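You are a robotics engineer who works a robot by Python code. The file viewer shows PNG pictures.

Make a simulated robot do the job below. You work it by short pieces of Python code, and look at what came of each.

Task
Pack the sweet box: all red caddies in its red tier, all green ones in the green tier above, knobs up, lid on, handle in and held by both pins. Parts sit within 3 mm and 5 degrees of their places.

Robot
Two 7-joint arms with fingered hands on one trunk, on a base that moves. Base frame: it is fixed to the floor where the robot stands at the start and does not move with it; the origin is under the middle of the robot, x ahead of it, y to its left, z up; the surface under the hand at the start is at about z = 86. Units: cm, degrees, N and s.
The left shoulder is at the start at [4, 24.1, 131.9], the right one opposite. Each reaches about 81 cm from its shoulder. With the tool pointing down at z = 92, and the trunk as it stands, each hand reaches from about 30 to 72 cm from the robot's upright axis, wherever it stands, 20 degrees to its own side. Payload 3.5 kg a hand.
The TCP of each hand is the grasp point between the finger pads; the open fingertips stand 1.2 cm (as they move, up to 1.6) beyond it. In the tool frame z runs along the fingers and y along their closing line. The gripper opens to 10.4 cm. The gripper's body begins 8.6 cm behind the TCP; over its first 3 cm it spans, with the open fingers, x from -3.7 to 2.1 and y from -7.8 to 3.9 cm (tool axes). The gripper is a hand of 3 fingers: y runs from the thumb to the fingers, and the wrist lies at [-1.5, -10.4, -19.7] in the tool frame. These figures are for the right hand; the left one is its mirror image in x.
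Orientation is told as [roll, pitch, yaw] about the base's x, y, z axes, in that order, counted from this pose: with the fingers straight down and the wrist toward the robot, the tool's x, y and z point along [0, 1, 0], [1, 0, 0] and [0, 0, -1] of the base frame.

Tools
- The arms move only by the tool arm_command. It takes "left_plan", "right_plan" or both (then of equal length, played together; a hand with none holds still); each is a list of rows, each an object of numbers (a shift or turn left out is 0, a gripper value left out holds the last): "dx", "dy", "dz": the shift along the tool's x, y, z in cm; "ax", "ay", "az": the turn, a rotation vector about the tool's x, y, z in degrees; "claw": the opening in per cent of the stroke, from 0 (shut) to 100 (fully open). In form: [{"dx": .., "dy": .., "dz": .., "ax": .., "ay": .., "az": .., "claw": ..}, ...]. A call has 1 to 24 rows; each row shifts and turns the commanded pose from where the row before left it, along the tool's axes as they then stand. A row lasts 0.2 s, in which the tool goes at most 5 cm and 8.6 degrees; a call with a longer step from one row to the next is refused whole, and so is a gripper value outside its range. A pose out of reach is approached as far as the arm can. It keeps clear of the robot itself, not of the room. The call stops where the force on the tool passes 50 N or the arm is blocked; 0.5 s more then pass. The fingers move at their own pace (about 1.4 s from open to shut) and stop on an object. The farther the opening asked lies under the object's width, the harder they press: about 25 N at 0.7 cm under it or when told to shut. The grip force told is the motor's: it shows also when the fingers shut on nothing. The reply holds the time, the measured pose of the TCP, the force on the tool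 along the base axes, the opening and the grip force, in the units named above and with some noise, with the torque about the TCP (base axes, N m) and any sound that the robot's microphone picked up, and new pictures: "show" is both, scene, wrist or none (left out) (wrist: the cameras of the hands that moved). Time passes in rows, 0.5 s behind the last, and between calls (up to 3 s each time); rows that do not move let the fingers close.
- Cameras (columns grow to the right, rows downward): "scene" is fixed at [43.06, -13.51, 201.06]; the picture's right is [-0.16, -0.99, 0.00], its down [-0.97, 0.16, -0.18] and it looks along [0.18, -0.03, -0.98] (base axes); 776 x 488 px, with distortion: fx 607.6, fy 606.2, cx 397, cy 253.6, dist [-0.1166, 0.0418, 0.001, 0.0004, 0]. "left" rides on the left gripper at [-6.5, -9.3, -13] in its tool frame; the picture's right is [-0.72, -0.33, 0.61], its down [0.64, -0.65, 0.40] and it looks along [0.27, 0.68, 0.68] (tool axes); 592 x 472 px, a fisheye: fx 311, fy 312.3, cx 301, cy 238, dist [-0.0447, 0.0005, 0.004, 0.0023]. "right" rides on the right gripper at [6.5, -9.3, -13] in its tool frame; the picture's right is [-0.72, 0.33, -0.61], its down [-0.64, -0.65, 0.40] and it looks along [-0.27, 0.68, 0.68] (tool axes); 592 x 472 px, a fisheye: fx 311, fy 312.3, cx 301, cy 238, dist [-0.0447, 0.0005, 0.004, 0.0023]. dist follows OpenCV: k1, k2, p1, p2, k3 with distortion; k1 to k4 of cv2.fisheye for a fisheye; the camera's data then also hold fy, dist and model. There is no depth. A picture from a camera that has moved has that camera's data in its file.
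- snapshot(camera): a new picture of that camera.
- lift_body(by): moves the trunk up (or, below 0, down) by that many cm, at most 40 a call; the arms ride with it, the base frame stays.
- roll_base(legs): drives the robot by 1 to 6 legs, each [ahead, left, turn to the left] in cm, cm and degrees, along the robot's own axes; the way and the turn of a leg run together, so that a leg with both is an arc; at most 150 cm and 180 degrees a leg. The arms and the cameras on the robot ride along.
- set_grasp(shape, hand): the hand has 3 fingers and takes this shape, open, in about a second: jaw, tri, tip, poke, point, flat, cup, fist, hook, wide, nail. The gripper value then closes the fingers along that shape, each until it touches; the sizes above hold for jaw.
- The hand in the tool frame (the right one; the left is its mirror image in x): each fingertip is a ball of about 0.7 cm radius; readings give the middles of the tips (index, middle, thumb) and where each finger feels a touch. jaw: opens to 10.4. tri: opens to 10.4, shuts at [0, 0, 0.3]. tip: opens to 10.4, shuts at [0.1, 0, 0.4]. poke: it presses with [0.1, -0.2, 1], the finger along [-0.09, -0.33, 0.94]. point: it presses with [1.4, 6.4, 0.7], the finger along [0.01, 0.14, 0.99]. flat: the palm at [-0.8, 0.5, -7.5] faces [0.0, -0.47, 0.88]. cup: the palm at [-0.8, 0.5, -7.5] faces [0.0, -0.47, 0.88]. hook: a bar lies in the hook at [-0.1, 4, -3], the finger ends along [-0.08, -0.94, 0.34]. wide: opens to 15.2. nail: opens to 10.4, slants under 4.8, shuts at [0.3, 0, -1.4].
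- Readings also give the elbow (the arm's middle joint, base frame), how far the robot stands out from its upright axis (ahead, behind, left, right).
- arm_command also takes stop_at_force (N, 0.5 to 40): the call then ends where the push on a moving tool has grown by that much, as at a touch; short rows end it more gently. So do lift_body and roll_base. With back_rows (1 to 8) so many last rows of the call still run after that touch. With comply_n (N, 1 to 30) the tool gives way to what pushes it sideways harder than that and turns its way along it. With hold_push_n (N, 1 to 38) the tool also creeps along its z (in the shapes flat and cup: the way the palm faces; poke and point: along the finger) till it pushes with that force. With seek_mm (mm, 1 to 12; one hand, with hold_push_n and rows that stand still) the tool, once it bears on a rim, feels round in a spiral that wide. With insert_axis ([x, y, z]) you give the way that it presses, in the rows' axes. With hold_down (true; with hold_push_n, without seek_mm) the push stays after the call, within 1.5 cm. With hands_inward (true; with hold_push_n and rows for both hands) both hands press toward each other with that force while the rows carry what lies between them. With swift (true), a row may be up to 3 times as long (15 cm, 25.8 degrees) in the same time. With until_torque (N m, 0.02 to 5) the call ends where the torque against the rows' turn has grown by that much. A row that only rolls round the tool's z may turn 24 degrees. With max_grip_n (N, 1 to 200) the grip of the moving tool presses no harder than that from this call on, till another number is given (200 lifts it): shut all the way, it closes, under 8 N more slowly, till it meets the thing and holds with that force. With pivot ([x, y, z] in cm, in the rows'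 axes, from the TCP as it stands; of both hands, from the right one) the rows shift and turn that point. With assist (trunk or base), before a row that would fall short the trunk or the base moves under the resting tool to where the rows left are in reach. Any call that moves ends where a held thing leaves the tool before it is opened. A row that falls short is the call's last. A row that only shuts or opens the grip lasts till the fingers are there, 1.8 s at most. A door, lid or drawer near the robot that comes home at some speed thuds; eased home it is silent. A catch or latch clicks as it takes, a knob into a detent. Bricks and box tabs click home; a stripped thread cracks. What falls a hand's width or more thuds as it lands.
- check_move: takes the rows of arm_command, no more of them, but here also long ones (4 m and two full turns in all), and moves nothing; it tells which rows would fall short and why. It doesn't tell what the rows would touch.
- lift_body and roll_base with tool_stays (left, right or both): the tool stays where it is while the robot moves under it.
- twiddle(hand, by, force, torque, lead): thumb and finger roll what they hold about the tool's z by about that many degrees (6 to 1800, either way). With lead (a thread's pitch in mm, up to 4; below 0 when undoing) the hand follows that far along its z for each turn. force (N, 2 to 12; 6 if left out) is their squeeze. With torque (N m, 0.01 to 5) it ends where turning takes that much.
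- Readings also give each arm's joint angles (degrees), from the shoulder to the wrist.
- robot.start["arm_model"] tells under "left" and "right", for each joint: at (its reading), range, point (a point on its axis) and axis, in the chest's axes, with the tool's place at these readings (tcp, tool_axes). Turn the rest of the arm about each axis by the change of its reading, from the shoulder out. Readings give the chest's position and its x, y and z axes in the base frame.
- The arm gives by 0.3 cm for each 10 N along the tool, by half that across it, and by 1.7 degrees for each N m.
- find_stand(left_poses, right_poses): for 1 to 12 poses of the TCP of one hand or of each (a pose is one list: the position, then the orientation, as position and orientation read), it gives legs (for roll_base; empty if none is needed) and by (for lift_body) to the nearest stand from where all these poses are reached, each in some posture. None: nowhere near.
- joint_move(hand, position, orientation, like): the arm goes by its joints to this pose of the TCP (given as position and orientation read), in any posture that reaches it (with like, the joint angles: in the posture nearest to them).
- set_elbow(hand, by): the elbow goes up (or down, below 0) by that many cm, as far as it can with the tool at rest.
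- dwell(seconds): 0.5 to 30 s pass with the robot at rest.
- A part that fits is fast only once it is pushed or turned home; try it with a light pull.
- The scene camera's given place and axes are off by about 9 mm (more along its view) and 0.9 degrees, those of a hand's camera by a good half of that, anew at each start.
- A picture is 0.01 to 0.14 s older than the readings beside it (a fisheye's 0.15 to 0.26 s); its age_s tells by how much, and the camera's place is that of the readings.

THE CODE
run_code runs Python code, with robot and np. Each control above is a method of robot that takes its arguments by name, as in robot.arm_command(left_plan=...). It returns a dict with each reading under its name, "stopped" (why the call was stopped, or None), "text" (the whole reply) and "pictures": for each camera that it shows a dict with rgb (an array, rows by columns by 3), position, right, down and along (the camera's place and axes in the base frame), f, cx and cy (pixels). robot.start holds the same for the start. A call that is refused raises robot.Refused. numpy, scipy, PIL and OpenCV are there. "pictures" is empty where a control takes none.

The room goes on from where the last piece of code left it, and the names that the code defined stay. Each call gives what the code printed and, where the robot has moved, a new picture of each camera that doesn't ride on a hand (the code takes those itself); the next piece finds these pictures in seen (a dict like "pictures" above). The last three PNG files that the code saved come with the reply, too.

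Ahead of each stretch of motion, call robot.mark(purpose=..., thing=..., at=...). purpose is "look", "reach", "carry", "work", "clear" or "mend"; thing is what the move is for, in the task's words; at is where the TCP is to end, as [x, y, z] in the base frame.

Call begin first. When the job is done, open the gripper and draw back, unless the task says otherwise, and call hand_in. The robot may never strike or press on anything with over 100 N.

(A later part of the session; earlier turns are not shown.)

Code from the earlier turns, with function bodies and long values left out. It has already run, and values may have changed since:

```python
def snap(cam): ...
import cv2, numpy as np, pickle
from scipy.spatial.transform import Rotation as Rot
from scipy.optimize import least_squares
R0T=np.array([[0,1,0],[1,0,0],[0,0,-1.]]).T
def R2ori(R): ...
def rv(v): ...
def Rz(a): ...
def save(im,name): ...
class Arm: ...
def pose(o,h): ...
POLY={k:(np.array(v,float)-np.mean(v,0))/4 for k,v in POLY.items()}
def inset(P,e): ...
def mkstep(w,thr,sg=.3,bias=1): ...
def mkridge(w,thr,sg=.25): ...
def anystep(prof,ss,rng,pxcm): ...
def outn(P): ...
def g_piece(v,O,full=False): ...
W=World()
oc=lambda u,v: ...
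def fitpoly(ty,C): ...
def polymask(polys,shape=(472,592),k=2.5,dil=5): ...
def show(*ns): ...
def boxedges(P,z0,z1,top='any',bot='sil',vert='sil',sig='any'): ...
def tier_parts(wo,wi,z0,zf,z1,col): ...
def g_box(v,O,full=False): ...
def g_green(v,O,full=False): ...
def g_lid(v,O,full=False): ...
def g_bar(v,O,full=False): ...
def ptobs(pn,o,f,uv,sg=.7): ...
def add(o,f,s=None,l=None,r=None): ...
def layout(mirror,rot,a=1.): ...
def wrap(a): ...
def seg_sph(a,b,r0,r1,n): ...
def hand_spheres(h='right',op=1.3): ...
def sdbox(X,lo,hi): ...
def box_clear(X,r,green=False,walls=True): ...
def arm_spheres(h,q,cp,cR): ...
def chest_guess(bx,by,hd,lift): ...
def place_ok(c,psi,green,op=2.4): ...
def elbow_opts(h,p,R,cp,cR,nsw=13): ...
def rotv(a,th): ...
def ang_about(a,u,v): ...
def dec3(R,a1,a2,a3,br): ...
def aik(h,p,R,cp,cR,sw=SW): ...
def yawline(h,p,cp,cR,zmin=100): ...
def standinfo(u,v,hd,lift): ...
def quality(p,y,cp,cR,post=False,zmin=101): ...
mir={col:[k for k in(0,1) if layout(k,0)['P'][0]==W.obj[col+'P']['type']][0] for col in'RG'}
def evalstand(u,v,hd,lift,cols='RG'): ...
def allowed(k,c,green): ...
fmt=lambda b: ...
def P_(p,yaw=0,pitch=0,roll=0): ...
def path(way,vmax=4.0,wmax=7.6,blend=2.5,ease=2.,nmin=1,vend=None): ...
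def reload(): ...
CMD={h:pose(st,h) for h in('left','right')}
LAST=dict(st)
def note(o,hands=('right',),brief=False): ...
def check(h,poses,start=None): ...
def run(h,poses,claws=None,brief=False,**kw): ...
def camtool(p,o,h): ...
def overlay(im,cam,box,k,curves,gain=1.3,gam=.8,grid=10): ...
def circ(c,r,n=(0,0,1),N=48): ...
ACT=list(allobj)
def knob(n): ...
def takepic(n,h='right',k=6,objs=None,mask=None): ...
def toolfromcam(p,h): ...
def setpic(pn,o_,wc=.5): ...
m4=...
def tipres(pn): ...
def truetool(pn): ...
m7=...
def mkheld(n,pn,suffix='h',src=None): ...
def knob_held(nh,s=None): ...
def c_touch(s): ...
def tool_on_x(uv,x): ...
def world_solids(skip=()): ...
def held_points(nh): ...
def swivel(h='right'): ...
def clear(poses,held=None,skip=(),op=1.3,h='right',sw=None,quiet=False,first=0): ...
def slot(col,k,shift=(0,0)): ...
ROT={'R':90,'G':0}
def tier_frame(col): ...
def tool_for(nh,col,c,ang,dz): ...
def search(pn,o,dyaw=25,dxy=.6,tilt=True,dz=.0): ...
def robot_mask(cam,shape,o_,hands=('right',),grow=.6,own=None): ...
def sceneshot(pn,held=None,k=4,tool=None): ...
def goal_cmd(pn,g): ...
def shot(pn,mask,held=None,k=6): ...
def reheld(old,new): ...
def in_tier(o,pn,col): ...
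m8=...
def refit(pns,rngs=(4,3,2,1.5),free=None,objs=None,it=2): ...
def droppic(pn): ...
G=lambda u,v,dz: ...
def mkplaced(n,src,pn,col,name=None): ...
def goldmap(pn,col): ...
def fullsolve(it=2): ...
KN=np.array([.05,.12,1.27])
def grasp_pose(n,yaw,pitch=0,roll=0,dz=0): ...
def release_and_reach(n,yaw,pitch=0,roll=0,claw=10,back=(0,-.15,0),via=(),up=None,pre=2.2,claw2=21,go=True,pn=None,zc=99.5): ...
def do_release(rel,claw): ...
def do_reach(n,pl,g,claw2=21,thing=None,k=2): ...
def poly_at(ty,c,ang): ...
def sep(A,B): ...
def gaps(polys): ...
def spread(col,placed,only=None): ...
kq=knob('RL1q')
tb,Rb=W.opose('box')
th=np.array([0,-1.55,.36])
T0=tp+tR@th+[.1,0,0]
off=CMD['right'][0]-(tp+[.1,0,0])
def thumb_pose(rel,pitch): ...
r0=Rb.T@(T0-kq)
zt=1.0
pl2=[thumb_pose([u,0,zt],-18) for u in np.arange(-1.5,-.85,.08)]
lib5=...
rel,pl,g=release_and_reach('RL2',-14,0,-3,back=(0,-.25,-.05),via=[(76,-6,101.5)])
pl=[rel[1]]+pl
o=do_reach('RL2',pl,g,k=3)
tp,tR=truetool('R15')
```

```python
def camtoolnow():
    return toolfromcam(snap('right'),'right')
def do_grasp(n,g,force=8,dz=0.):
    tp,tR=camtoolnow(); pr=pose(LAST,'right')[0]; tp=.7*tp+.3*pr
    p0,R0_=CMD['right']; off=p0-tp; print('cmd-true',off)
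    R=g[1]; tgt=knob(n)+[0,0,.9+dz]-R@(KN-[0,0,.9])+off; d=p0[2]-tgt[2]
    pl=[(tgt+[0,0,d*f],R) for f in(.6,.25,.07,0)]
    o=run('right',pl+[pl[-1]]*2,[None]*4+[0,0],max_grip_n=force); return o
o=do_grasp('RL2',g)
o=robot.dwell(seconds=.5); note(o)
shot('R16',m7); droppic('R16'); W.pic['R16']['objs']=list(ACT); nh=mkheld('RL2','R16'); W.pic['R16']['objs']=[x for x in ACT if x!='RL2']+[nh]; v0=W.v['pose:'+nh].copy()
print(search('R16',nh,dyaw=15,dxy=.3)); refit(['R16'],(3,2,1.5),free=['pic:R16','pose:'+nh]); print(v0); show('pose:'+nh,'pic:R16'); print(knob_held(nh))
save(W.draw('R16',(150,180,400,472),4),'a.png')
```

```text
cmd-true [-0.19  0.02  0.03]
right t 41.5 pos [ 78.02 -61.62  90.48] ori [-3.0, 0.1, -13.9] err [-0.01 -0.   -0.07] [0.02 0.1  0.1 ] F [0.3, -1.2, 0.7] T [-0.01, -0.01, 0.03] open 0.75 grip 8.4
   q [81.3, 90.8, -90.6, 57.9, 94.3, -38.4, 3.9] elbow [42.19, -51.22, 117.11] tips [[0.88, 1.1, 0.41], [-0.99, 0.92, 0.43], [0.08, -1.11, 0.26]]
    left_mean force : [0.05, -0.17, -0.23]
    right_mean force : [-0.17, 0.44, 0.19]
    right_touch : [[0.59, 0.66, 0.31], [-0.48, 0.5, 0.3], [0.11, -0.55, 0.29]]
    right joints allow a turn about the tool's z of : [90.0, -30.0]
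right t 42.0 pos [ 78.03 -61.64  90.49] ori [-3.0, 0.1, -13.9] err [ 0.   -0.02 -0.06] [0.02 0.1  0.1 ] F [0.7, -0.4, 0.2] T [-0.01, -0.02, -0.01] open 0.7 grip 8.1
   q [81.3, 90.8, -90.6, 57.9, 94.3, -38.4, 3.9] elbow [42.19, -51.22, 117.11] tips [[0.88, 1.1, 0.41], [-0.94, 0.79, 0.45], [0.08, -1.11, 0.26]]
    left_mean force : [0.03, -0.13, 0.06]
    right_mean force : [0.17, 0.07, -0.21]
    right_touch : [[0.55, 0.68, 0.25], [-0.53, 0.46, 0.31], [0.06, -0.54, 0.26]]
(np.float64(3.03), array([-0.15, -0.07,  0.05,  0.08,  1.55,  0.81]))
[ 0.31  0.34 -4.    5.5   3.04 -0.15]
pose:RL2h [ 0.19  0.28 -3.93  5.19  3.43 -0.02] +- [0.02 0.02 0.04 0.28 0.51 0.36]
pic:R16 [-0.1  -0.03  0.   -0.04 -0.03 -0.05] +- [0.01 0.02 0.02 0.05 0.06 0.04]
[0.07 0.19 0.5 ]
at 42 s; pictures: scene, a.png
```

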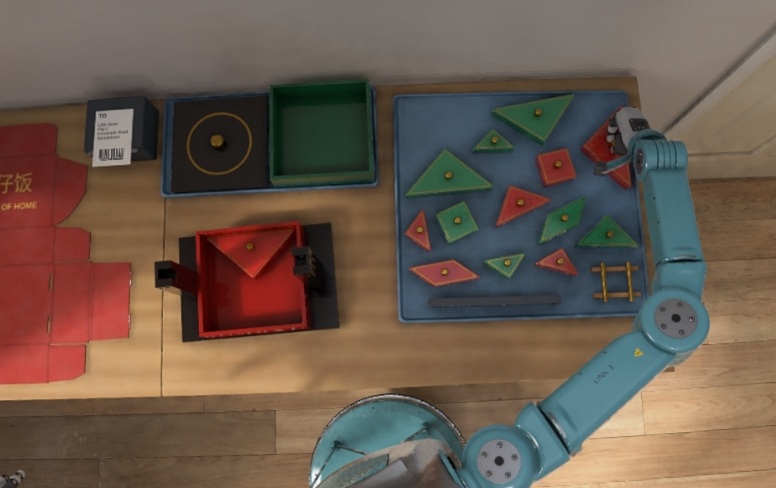

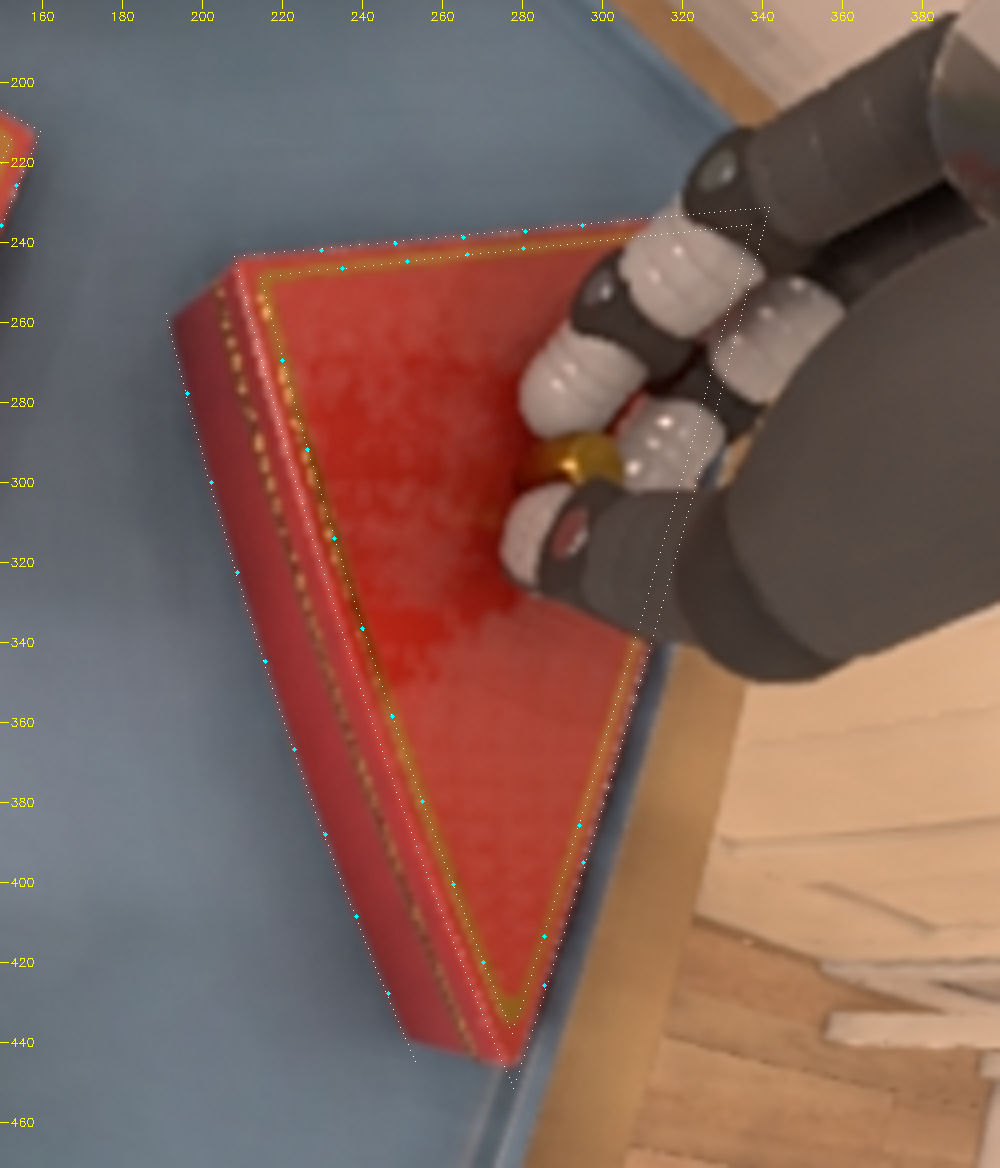

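```python
def TB(u,v,z):
    t,R=W.opose('box'); p=t+R@[u,v,0]; return np.array([p[0],p[1],z])
def plan_carry(n,nh,col,c,ang,dz,via,lift=3.5,vmax=4.5,blend=4,viaR=None):
    if n in ACT: ACT.remove(n)
    hov=tool_for(nh,col,c,ang,dz); p0,R0_=CMD['right']
    way=[(p0,R0_),(p0+[0,0,lift],R0_)]+[(np.array(v,float),None) for v in via]+[(hov[0]+[0,0,2],hov[1]),hov]
    if viaR is not None: way[1+viaR]=(way[1+viaR][0],hov[1])
    pl=path(way,blend=blend,vmax=vmax,wmax=8); print('rows',len(pl),'hover',hov[0],R2ori(hov[1]))
    clear(pl,nh,op=0,first=2); check('right',pl); return pl,hov
pl,hov=plan_carry('RL2','RL2h','R',slot('R','Lb',(-.03,.06))[0],0,5.4,[(78,-54,98.5),TB(13,-14,99.5),TB(11.5,-4,99.5),TB(3,-4.8,99.5)])
fin=tool_for('RL2h','R',slot('R','Lb',(0,-.15))[0],0,0); clear([fin],None,op=1.5)
for k_ in range(2,len(pl)): print(k_,clear(pl[k_:k_+1],'RL2h',op=0,quiet=True)) if k_>12 else None
```

```text
rows 21 hover [63.11  5.08 97.36] [-3.43  0.02 -9.57]
clear {'tips': (1.86, 'box10', 20), 'hand': (1.65, 'box12', 20), 'held': (0.65, 'box2', 20), 'arm': (10.04, 'box13', 14)} swivel 106.0 min joint margin 19
check: every row is in reach
clear {'tips': (0.86, 'box2', 0), 'hand': (1.16, 'box10', 0), 'arm': (6.56, 'box11', 0)} swivel 106.0 min joint margin 22
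13 {'tips': (6.78, 'green0', 0), 'hand': (6.21, 'box12', 0), 'held': (3.1, 'green0', 0), 'arm': (10.84, 'box13', 0)}
14 {'tips': (7.17, 'box1', 0), 'hand': (6.15, 'box13', 0), 'held': (3.13, 'box2', 0), 'arm': (10.04, 'box13', 0)}
15 {'tips': (5.73, 'box2', 0), 'hand': (5.63, 'box12', 0), 'held': (1.54, 'box10', 0), 'arm': (10.06, 'box12', 0)}
16 {'tips': (5.58, 'box1', 0), 'hand': (6.42, 'box12', 0), 'held': (1.7, 'box10', 0), 'arm': (10.52, 'box12', 0)}
17 {'tips': (5.6, 'box1', 0), 'hand': (5.33, 'box12', 0), 'held': (2.74, 'box10', 0), 'arm': (10.75, 'box11', 0)}
18 {'tips': (3.52, 'box10', 0), 'hand': (3.95, 'box12', 0), 'held': (2.12, 'box10', 0), 'arm': (11.34, 'box11', 0)}
19 {'tips': (2.09, 'box10', 0), 'hand': (2.01, 'box12', 0), 'held': (1.29, 'box10', 0), 'arm': (11.27, 'box11', 0)}
20 {'tips': (1.86, 'box10', 0), 'hand': (1.65, 'box12', 0), 'held': (0.65, 'box2', 0), 'arm': (10.68, 'box11', 0)}
at 42 s; pictures: scene
```

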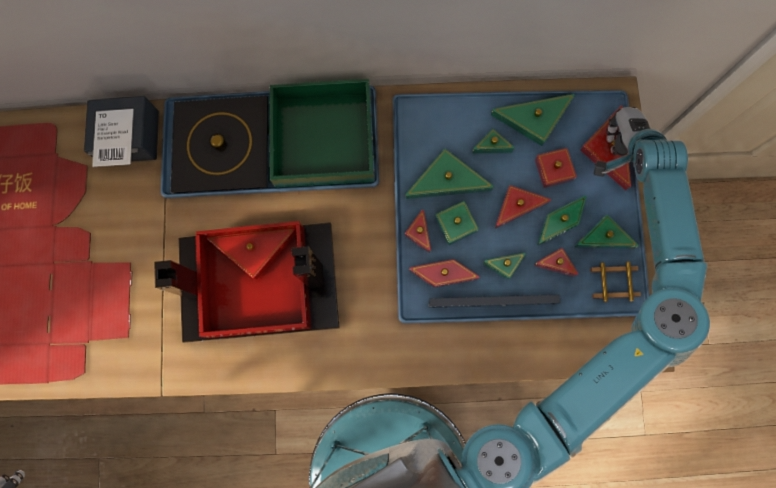

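```python
def do_carry(n,pl,fin,thing=None):
    robot.mark(purpose='carry',thing=thing or ('red' if n[0]=='R' else 'green')+' caddy',at=[float(x) for x in fin])
    pl=list(pl)
    while len(pl)>24: run('right',pl[:12],brief=True); pl=pl[12:]
    o=run('right',pl); o=robot.dwell(seconds=.5); note(o,brief=True); return o
cnt=[16]
def look_held(nh,col,mask=None,dyaw=20,scene=True,box=(120,140,420,472),k=3.5,extra=()):
    cnt[0]+=1; pn='R%d'%cnt[0]; new=reheld(nh,nh.split('h')[0]+'h%d'%cnt[0]); shot(pn,m7|m8 if mask is None else mask,new)
    if dyaw: print('search',search(pn,new,dyaw=dyaw,dxy=.3))
    refit([pn],(3,2,1.3),free=['pic:'+pn,'pose:'+new,*extra])
    if scene:
        sn='S%d'%cnt[0]; sceneshot(sn,new,tool=truetool(pn)); refit([sn],(1.5,1.2),free=['pose:'+new],objs=[new])
    show('pic:'+pn,'pose:'+new); t,y,tl=in_tier(new,pn,col); print('in tier',t,round(y,2),tl,'knob',knob_held(new),'n',len(W.obs[(pn,new)]['e']))
    save(W.draw(pn,box,k,1.2,.8),'a.png'); return pn,new
pl,hov=plan_carry('RL2','RL2h','R',slot('R','Lb',(-.03,.3))[0],0,6.0,[(78,-54,98.8),TB(15,-14,100),TB(13.5,-2.5,100),TB(3,-4,100)])
o=do_carry('RL2',pl,fin[0])
pn,nh=look_held('RL2h','R')
```

```text
rows 22 hover [63.12  5.32 97.96] [-3.43  0.02 -9.57]
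clear {'tips': (2.1, 'box10', 21), 'hand': (1.94, 'box12', 21), 'held': (1.24, 'box0', 21), 'arm': (10.67, 'box12', 15)} swivel 106.0 min joint margin 18
check: every row is in reach
right t 46.8 pos [63.07  5.32 98.04] ori [-3.5, 0.1, -9.6] err [-0.05  0.    0.08] [-0.05  0.09 -0.03] F [-0.3, -1.0, -1.4] T [0.02, -0.01, -0.02] open 0.65 grip 8.2
   q [102.1, 20.9, -94.1, 106.7, 60.3, -105.6, 112.8] elbow [58.46, -20.74, 119.13] tips [[0.88, 1.1, 0.41], [-0.78, 0.81, 0.41], [0.08, -1.11, 0.26]]
    right_touch : [[0.66, 0.63, 0.27], [-0.43, 0.56, 0.34], [0.21, -0.5, 0.26]]
    right joints allow a turn about the tool's z of : [90.0, -240.0]
right t 47.3 pos [63.06  5.33 98.03] ori [-3.5, 0.2, -9.6] err [-0.06  0.01  0.07] [-0.04  0.19 -0.03] F [-0.3, -0.1, -1.5] T [0.01, 0.02, -0.01] open 0.65 grip 8.4
    left_mean force : [-0.08, 0.08, -0.07]
    right_mean force : [-0.03, -0.03, -1.07]
    right_touch : [[0.63, 0.75, 0.25], [-0.45, 0.52, 0.28], [0.16, -0.47, 0.3]]
search (np.float64(2.95), array([ 0.03,  0.09, -0.07, -2.39,  0.52, -0.54]))
pic:R17 [-0.03 -0.08  0.05  0.03  0.12  0.02] +- [0.01 0.01 0.01 0.02 0.02 0.01]
pose:RL2h17 [ 0.27  0.36 -3.98  2.68  3.61 -0.94] +- [0.02 0.02 0.03 0.22 0.42 0.33]
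in tier [ 0.06 -5.57  5.97] -2.64 [ 0.02 -0.82] knob [0.15 0.21 0.55] n 28
at 47 s; pictures: scene, a.png
```

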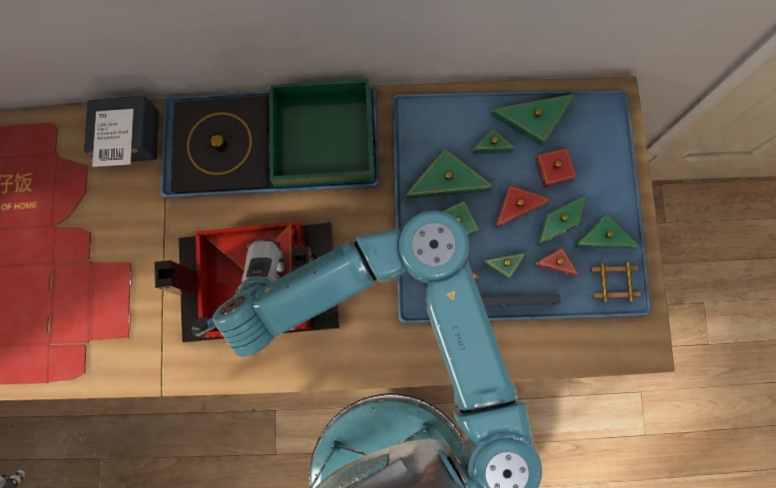

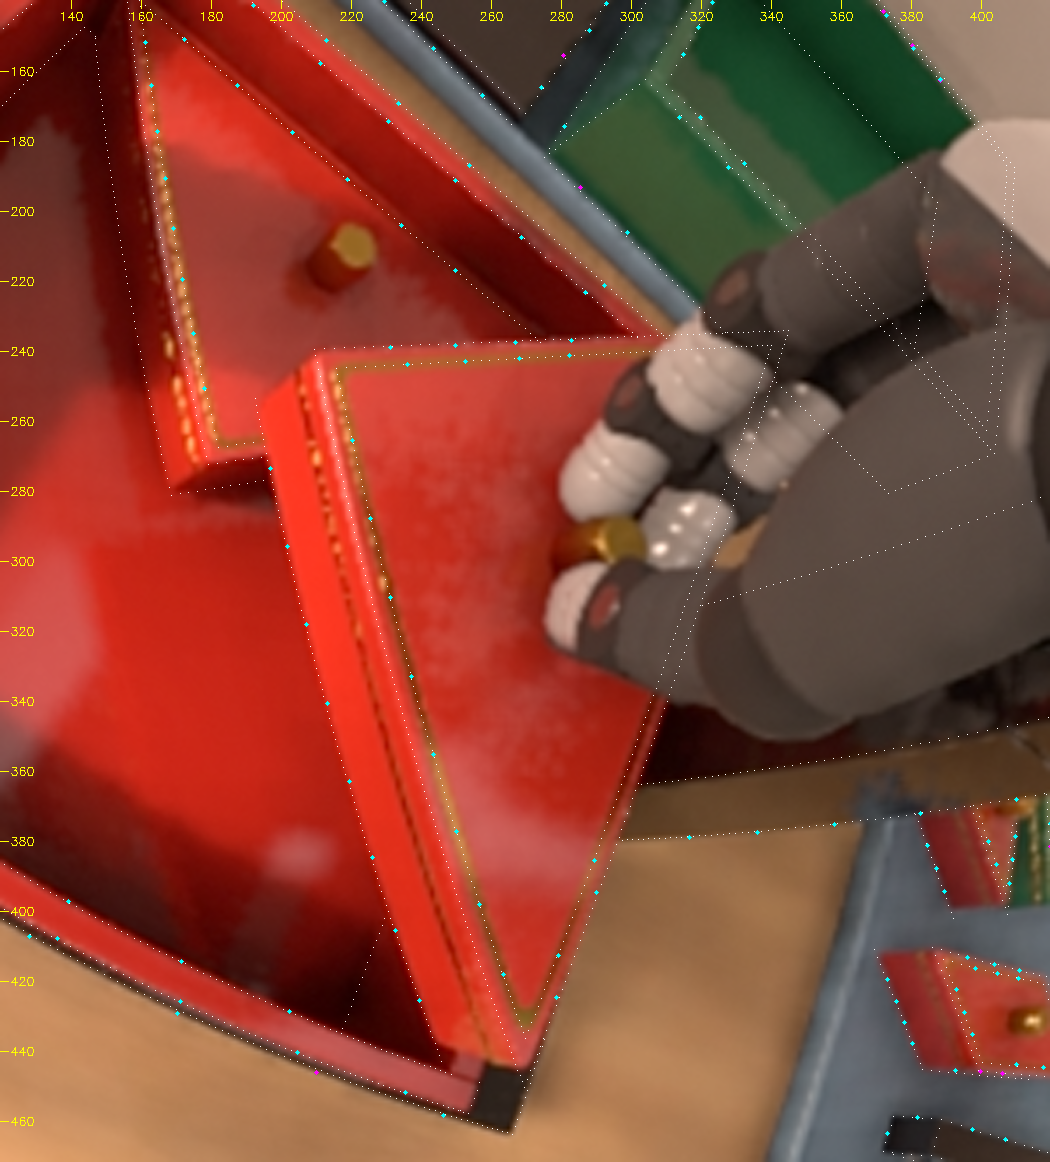

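```python
fullsolve(); show('piece','tier','box'); print(in_tier('RL1r',pn,'R'),in_tier(nh,pn,'R'))
def GG(pn,nh,col,ang): return lambda u,v,dz,da=0:goal_cmd(pn,tool_for(nh,col,(u,v),ang+da,dz))
G=GG(pn,nh,'R',0)
pl=[G(.03,-5.7,5.7,-1.3),G(0,-5.85,5.3),G(0,-5.85,5.05)]+[G(0,-5.85,z) for z in(4.7,4.3,3.85)]+[G(-.02,-5.93,3.4),G(-.03,-6.0,3.1),G(-.03,-6.0,2.95)]
o=run('right',pl,stop_at_force=3); o=robot.dwell(seconds=.5); note(o,brief=True)
pn,nh=look_held(nh,'R',dyaw=0)
```

```text
full 0.44 2.2 s
piece [18.02  0.08  0.33  2.54] +- [0.02 0.   0.   0.01]
tier [9.76 9.07] +- [0.01 0.01]
box [ 1.14  6.35  1.61 10.1  14.9 ] +- [0.03 0.02 0.02 0.01 0.01]
(array([ 6.2 , -0.07,  0.  ]), np.float64(90.0254948667955), array([0., 0.])) (array([ 0.05, -5.57,  5.95]), np.float64(-2.6189252194293955), array([ 0.01, -0.81]))
right t 49.4 pos [63.12  4.99 95.03] ori [-3.5, 1.0, -7.0] err [0.05 0.1  0.07] [ 0.04  0.18 -0.05] F [0.4, 0.3, -1.2] T [-0.04, 0.01, 0.0] open 0.65 grip 7.8
   q [102.6, 22.0, -100.1, 107.7, 59.6, -98.8, 113.4] elbow [58.68, -21.13, 119.27] tips [[0.88, 1.1, 0.41], [-0.78, 0.81, 0.41], [0.06, -1.08, 0.25]]
    right_touch : [[0.56, 0.81, 0.32], [-0.31, 0.5, 0.26], [0.28, -0.49, 0.29]]
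    right joints allow a turn about the tool's z of : [90.0, -240.0]
right t 49.9 pos [63.11  4.96 95.02] ori [-3.5, 1.0, -7.0] err [0.04 0.07 0.06] [ 0.04  0.18 -0.05] F [0.9, 0.4, -0.8] T [-0.01, 0.01, 0.02] open 0.65 grip 8.0
    left_mean force : [0.14, 0.3, 0.47]
    right_mean force : [-0.47, 0.09, -1.21]
    right_touch : [[0.59, 0.7, 0.34], [-0.39, 0.44, 0.34], [0.26, -0.44, 0.29]]
pic:R18 [-0.07 -0.17  0.2   0.05  0.11  0.12] +- [0.02 0.01 0.01 0.02 0.03 0.01]
pose:RL2h18 [ 0.25  0.38 -3.94  2.75  3.88 -1.22] +- [0.02 0.02 0.04 0.25 0.49 0.35]
in tier [ 0.07 -5.96  2.97] 0.14 [ 0.32 -0.23] knob [0.15 0.18 0.5 ] n 28
at 50 s; pictures: scene, a.png
```

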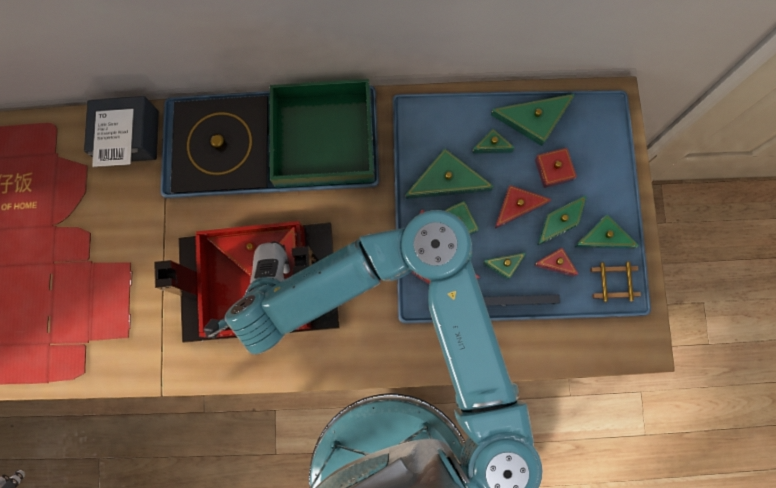

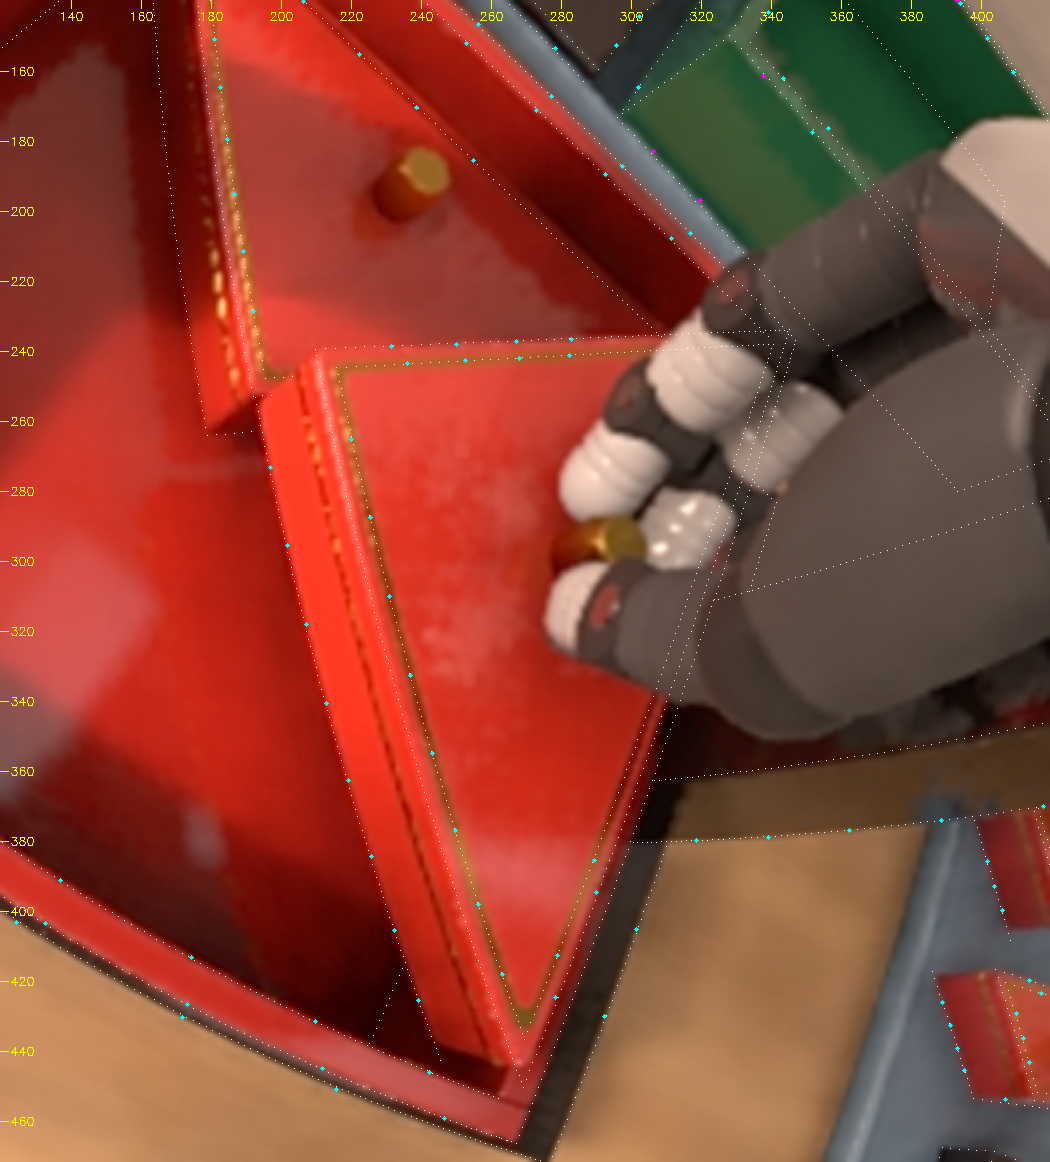

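```python
G=GG(pn,nh,'R',0)
pl=[G(-.04,-6.06,2.8),G(-.04,-6.06,2.6),G(-.04,-6.06,2.35),G(-.04,-6.06,2.0),G(-.04,-6.06,1.55),G(-.02,-6.1,1.1),G(.02,-6.14,.7),G(.05,-6.17,.4)]+[G(.06,-6.18,z) for z in np.arange(.25,-.5,-.1)]
o=run('right',pl,stop_at_force=2.5); o=robot.dwell(seconds=.5); note(o,brief=True)
pn,nh=look_held(nh,'R',dyaw=0)
```

```text
right t 53.4 pos [63.05  4.75 92.07] ori [-4.0, 1.2, -6.9] err [-0.01  0.06  0.53] [-0.12  0.18  0.2 ] F [-0.1, -0.4, -0.5] T [0.0, 0.05, 0.04] open 0.69 grip 8.1
   q [99.2, 21.8, -101.9, 106.9, 56.4, -97.2, 114.3] elbow [58.88, -21.21, 117.63] tips [[0.88, 1.1, 0.41], [-0.86, 0.68, 0.35], [0.09, -0.96, 0.11]]
    right_touch : [[0.63, 0.8, 0.44], [-0.36, 0.55, 0.38], [0.21, -0.53, 0.26]]
    right joints allow a turn about the tool's z of : [100.0, -240.0]
    stopped in row 15 (right hand) : the force on the tool changed by as much as was asked; the commanded pose now lies on the row's line, as far along as the tool got
   STOPPED: stopped in row 15 (right hand): the force on the tool changed by as much as was asked; the commanded pose now lies on the row's line, as far along as the tool got
right t 53.9 pos [63.04  4.75 92.07] ori [-4.0, 1.2, -6.9] err [-0.01  0.    0.  ] [0. 0. 0.] F [0.9, 0.2, -0.4] T [0.02, 0.0, -0.01] open 0.69 grip 7.8
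    left_mean force : [-0.12, 0.05, 0.16]
    right_mean force : [0.09, 0.36, 0.13]
    right_touch : [[0.61, 0.7, 0.44], [-0.4, 0.47, 0.32], [0.25, -0.54, 0.39]]
pic:R19 [-0.09 -0.02  0.08  0.1   0.06  0.06] +- [0.01 0.01 0.01 0.02 0.02 0.01]
pose:RL2h19 [ 0.33  0.42 -3.92  2.36  4.02 -1.11] +- [0.03 0.02 0.04 0.31 0.57 0.41]
in tier [ 0.07 -6.13 -0.01] -0.24 [0.16 0.18] knob [0.18 0.26 0.48] n 24
at 54 s; pictures: scene, a.png
```

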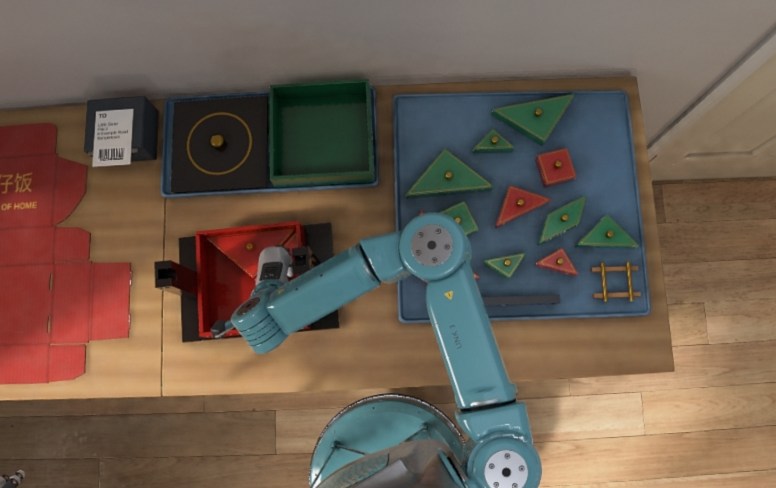

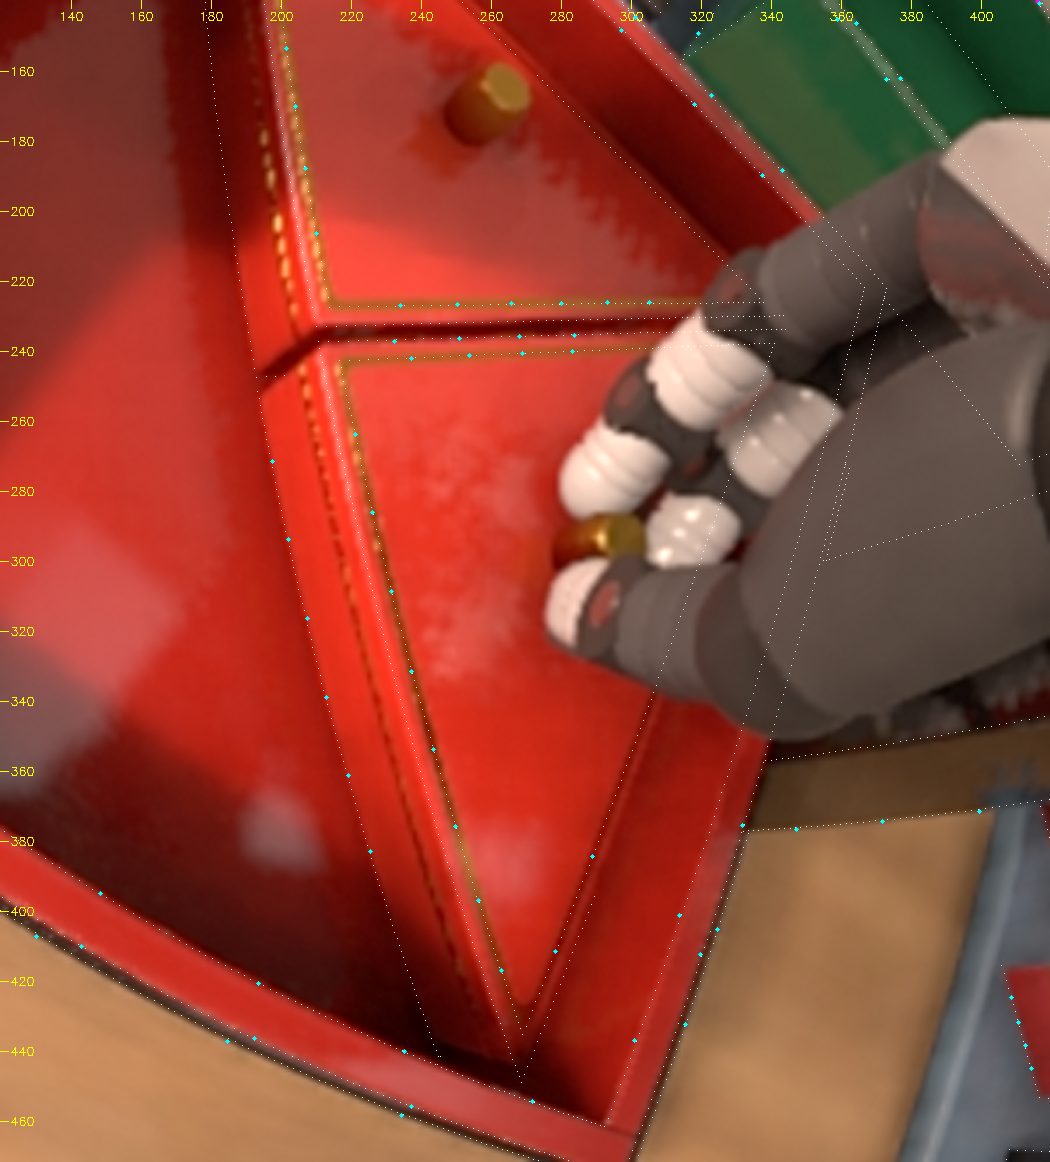

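```python
PLACED={'R':{'La':'RL1r'},'G':{}}
def commit(n,nh,pn,col,k):
    name=mkplaced(n,nh,pn,col); ACT.append(name); PLACED[col][k]=name; return name
commit('RL2',nh,pn,'R','Lb')
KN=np.array([.07,.17,1.22])
def pickyaw(n,col,k,psi):
    yb=np.degrees(np.arctan2(*tier_frame(col)[1][[1,0],0])); out=[]
    for a in slot(col,k)[1]:
        d=float(wrap(a+yb-W.v['pose:'+n][3])); out.append((round(psi+yb-d,1),a))
    return out
print(pickyaw('RS2','R','Se',12))
rel,pl,g=release_and_reach('RS2',pickyaw('RS2','R','Se',12)[0][0],back=(0,0,-.08),via=[TB(9,-6,101),TB(10,-17,101),(66,-32,99)],zc=100.5)
def fake_held(n,g):
    B=g[1]@R0T.T; t,R=W.opose(n); t=B.T@(t-g[0]); R=B.T@R; yaw=np.degrees(np.arctan2(R[1,0],R[0,0])); tl=np.degrees(Rot.from_matrix(R@Rz(-yaw)).as_rotvec())
    W.obj[n+'h']=dict(W.obj[n],hand=True,zref=[]); W.par('pose:'+n+'h',[*t,yaw,tl[0],tl[1]],[1,1,1,10,3,3]); return n+'h'
fake_held('RS2',g); c_,angs=slot('R','Se',(-.85,-.85)); fin=tool_for('RS2h','R',c_,angs[0],0); print(fin[0],R2ori(fin[1])); clear([fin],None,op=1.6)
check('right',pl[1::2]+[g,(g[0]+[0,0,8],g[1]),P_([68,-28,99],50),P_(TB(10,-12,100),25),(fin[0]+[0,0,8],fin[1]),fin])
```

```text
[(np.float64(76.4), 180)]
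rows 18
clear {'tips': (0.77, 'RS21', 17), 'hand': (1.29, 'box12', 1), 'arm': (9.55, 'box13', 1)} swivel 98.0 min joint margin 15
check: every row is in reach
[67.76 17.3  91.81] [0.   0.   7.64]
clear {'tips': (0.08, 'RL1r0', 0), 'hand': (1.43, 'box3', 0), 'arm': (5.03, 'box11', 0)} swivel 98.0 min joint margin 29
check: every row is in reach
at 54 s; pictures: scene
```

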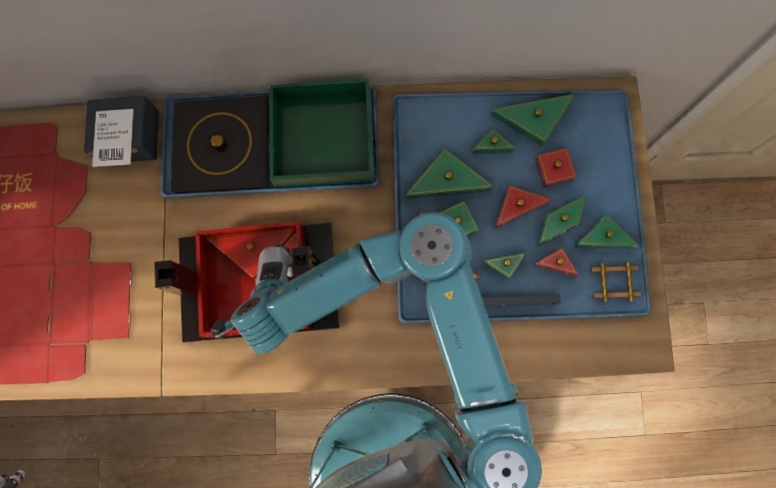

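```python
o=do_release(rel,17)
def free_of_knob(o):
    t=o.get('right_touch') or []
    return all(x is None or x[2]>.85 for x in t)
if free_of_knob(o):
    o=do_reach('RS2',pl,g)
    sceneshot('S20'); refit(['S20'],(1.5,1.2),free=['pose:RL2p'],objs=['RL2p','RL1r']); print(in_tier('RL2p','S20','R'))
    shot('R20',m4); refit(['R20'],(4,2.5,1.5),free=['pic:R20','pose:RS2']); show('pic:R20','pose:RS2'); save(W.draw('R20',None,2),'a.png')
```

```text
right t 55.5 pos [62.93  4.67 92.18] ori [-4.0, 1.2, -7.0] err [-0.12 -0.09  0.03] [-0.   0.  -0.1] F [-0.3, 0.0, -0.4] T [0.01, 0.0, -0.02] open 1.94 grip 0.2
   q [99.3, 22.0, -101.9, 107.2, 56.5, -97.3, 114.3] elbow [58.51, -21.2, 117.52] tips [[0.83, 1.59, 0.4], [-0.97, 1.58, 0.37], [0.01, -1.61, 0.39]]
    right joints allow a turn about the tool's z of : [90.0, -240.0]
right t 59.8 pos [ 57.49 -46.31  92.62] ori [0.0, 0.1, 76.2] err [ 0.16 -0.36 -0.04] [-0.1   0.02 -0.2 ] F [0.7, -0.1, -0.6] T [0.01, 0.0, 0.0] open 2.31 grip 0.1
   q [110.7, 118.0, -105.3, 95.5, 120.4, -78.1, -80.8] elbow [28.33, -54.28, 114.55] tips [[0.85, 1.81, 0.45], [-0.87, 1.84, 0.45], [0.04, -1.79, 0.23]]
    right joints allow a turn about the tool's z of : [210.0, -120.0]
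(array([-0. , -6.2,  0. ]), np.float64(0.1204249532450378), array([0., 0.]))
pic:R20 [-0.04 -0.14 -0.06  0.05  0.12 -0.04] +- [0.01 0.01 0.01 0.02 0.02 0.02]
pose:RS2 [  57.31  -45.77    0.   -115.57    0.      0.  ] +- [0.01 0.01 0.   0.13 0.   0.  ]
at 60 s; pictures: scene, a.png
```

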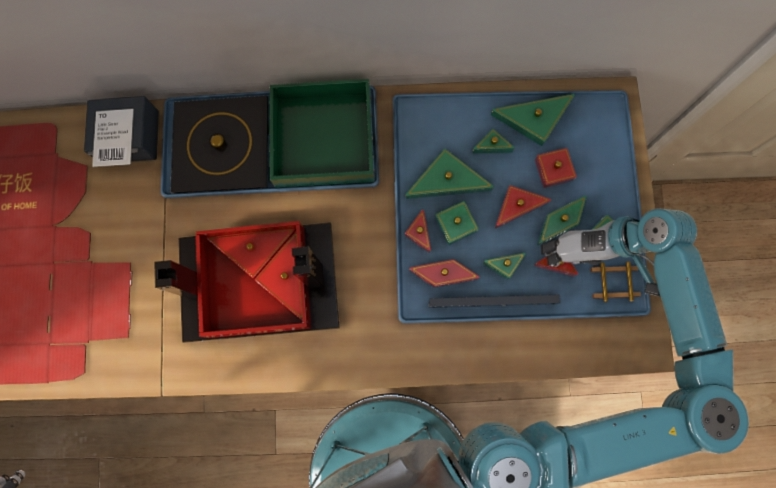

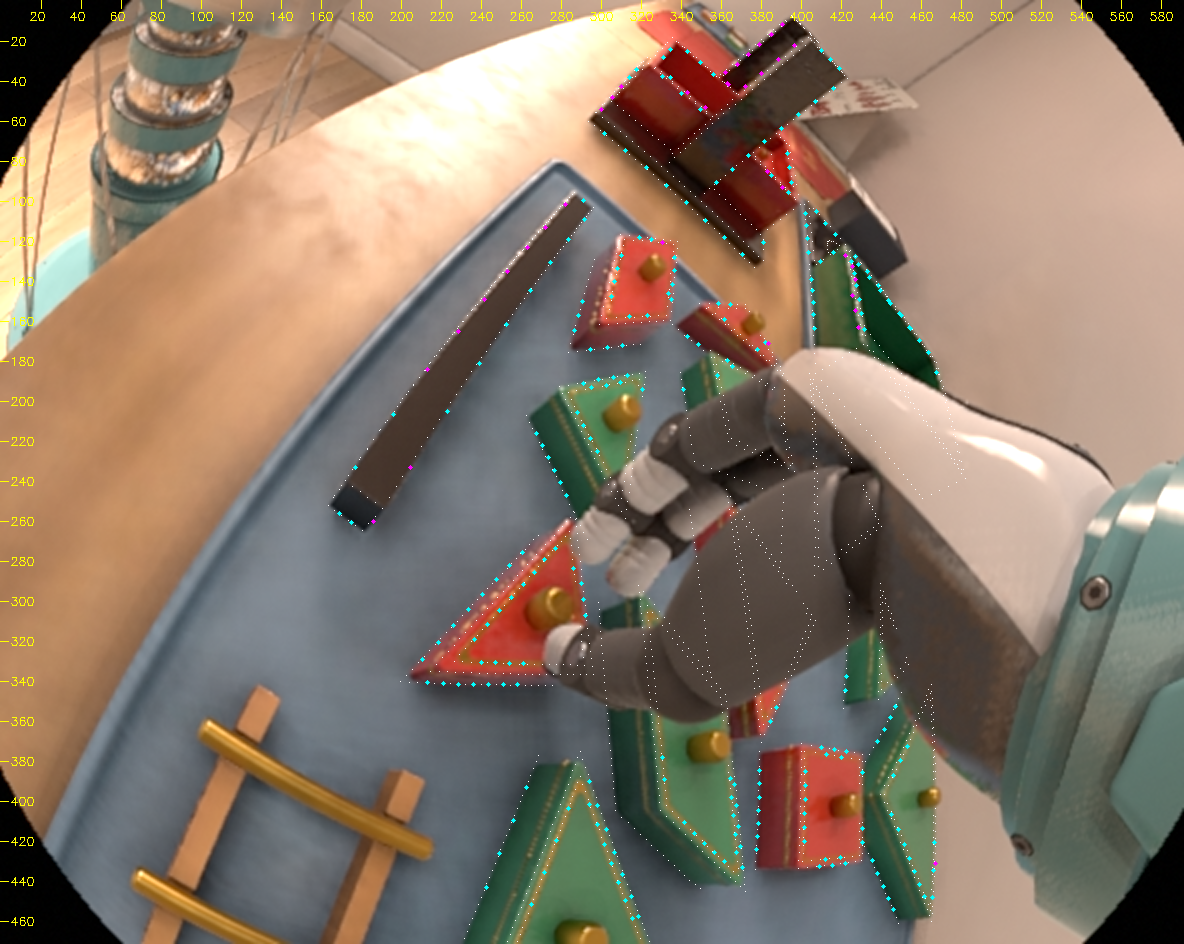

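```python
def do_grasp(n,g,pn=None,force=8,dz=0.):
    tc,tR=camtoolnow(); pr=pose(LAST,'right')[0]; tp=(tc+pr)/2
    if pn: tv=truetool(pn)[0]; print('read',pr,'cam',tc,'vision',tv); tp=(tp+tv)/2 if np.linalg.norm(tv-tp)<.3 else tp
    p0,R0_=CMD['right']; off=p0-tp; print('cmd-true',off)
    R=g[1]; tgt=knob(n)+[0,0,.9+dz]-R@(KN-[0,0,.9])+off; d=p0[2]-tgt[2]
    pl=[(tgt+[0,0,d*f],R) for f in(.6,.25,.07,0)]
    o=run('right',pl+[pl[-1]]*2,[None]*4+[0,0],max_grip_n=force)
    # nominal pose in the hand, for planning the carry
    fake_held(n,(tgt-off,R)); return o
def gripped(o): return all(x is not None for x in (o.get('right_touch') or [None])) and o['right_grip_force']>4
o=do_grasp('RS2',g,'R20')
pl,hov=plan_carry('RS2','RS2h','R',c_,angs[0],5.6,[(64,-36,98),TB(9,-17,100),TB(9,-6,100.5),TB(5,4,100)],lift=3.5)
```

```text
read [ 57.49 -46.31  92.62] cam [ 57.39 -46.25  92.55] vision [ 57.29 -46.17  92.65]
cmd-true [-0.03  0.28  0.05]
right t 62.3 pos [ 57.22 -45.89  90.35] ori [0.0, 0.2, 76.2] err [-0.08 -0.21 -0.16] [-0.19  0.05 -0.2 ] F [0.6, -0.4, 1.1] T [0.02, 0.0, -0.02] open 0.52 grip 6.0
   q [110.7, 117.9, -109.4, 95.8, 120.4, -74.4, -82.6] elbow [28.5, -54.09, 114.43] tips [[0.94, 0.7, 0.48], [-0.88, 0.94, 0.44], [0.13, -1.28, 0.31]]
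    left_mean force : [0.01, -0.21, 0.01]
    right_mean force : [0.1, 0.19, 1.24]
    right_touch : [[0.46, 0.63, 0.73], [-0.53, 0.53, 0.41], [-0.02, -0.69, 0.35]]
    right joints allow a turn about the tool's z of : [210.0, -120.0]
rows 18 hover [67.76 17.3  97.41] [0.   0.   7.57]
clear {'tips': (2.24, 'box6', 17), 'hand': (1.86, 'box8', 17), 'held': (1.31, 'box3', 17), 'arm': (8.31, 'box11', 17)} swivel 92.0 min joint margin 24
check: every row is in reach
at 62 s; pictures: scene
```

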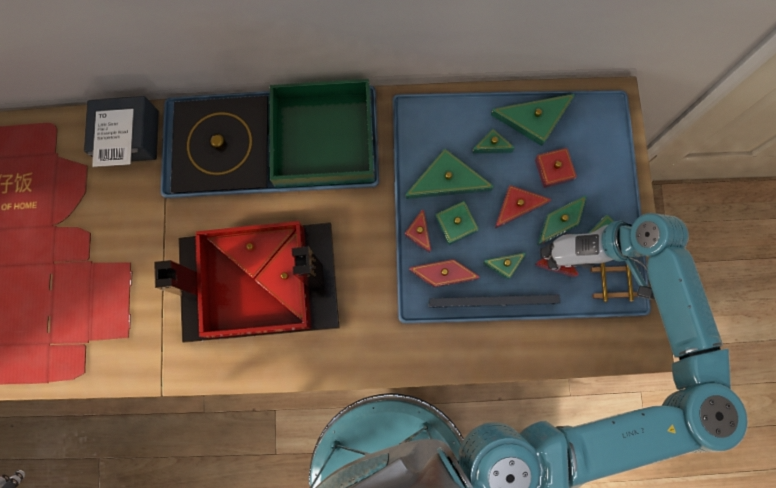

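```python
o=do_carry('RS2',pl,fin[0])
pn,nh=look_held('RS2h','R',box=(150,150,400,420),k=4.5,extra=['pose:RL2p']); print(in_tier('RL2p',pn,'R'))
```

```text
right t 66.3 pos [67.75 16.98 97.25] ori [0.0, 0.2, 7.4] err [-0.01 -0.32 -0.16] [-0.03  0.2  -0.17] F [0.6, 0.9, 0.7] T [-0.01, 0.0, -0.01] open 0.35 grip 5.7
   q [102.2, 7.4, -97.0, 80.0, 57.7, -83.5, 90.9] elbow [56.74, -13.49, 119.45] tips [[0.92, 0.54, 0.37], [-0.89, 0.8, 0.41], [0.05, -1.2, 0.34]]
    right_touch : [[0.32, 0.4, 0.28], [-0.67, 0.44, 0.35], [-0.02, -0.68, 0.32]]
    right joints allow a turn about the tool's z of : [60.0, -120.0]
right t 66.8 pos [67.85 17.07 97.45] ori [0.0, 0.2, 7.5] err [ 0.09 -0.23  0.04] [-0.03  0.2  -0.07] F [0.3, -0.2, -0.8] T [0.04, 0.03, 0.0] open 0.37 grip 6.0
    left_mean force : [-0.01, 0.07, 0.09]
    right_mean force : [0.16, 0.12, -0.66]
    right_touch : [[0.47, 0.4, 0.26], [-0.61, 0.51, 0.42], [0.05, -0.82, 0.28]]
search (np.float64(1.12), array([-0.19, -0.28, -0.06, -2.45,  5.2 ,  4.25]))
pic:R20 [-0.07  0.01  0.13 -0.01  0.13 -0.08] +- [0.01 0.01 0.01 0.02 0.02 0.02]
pose:RS2h20 [ -0.07  -0.08  -3.8  165.78   2.42   1.65] +- [0.07 0.06 0.19 0.35 0.56 0.61]
in tier [3.44 6.22 5.42] 177.68 [1.91 2.22] knob [-0.22  0.02  0.37] n 15
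(array([ 0.01, -6.18,  0.  ]), np.float64(-0.0006707453416409992), array([0., 0.]))
at 67 s; pictures: scene, a.png
```

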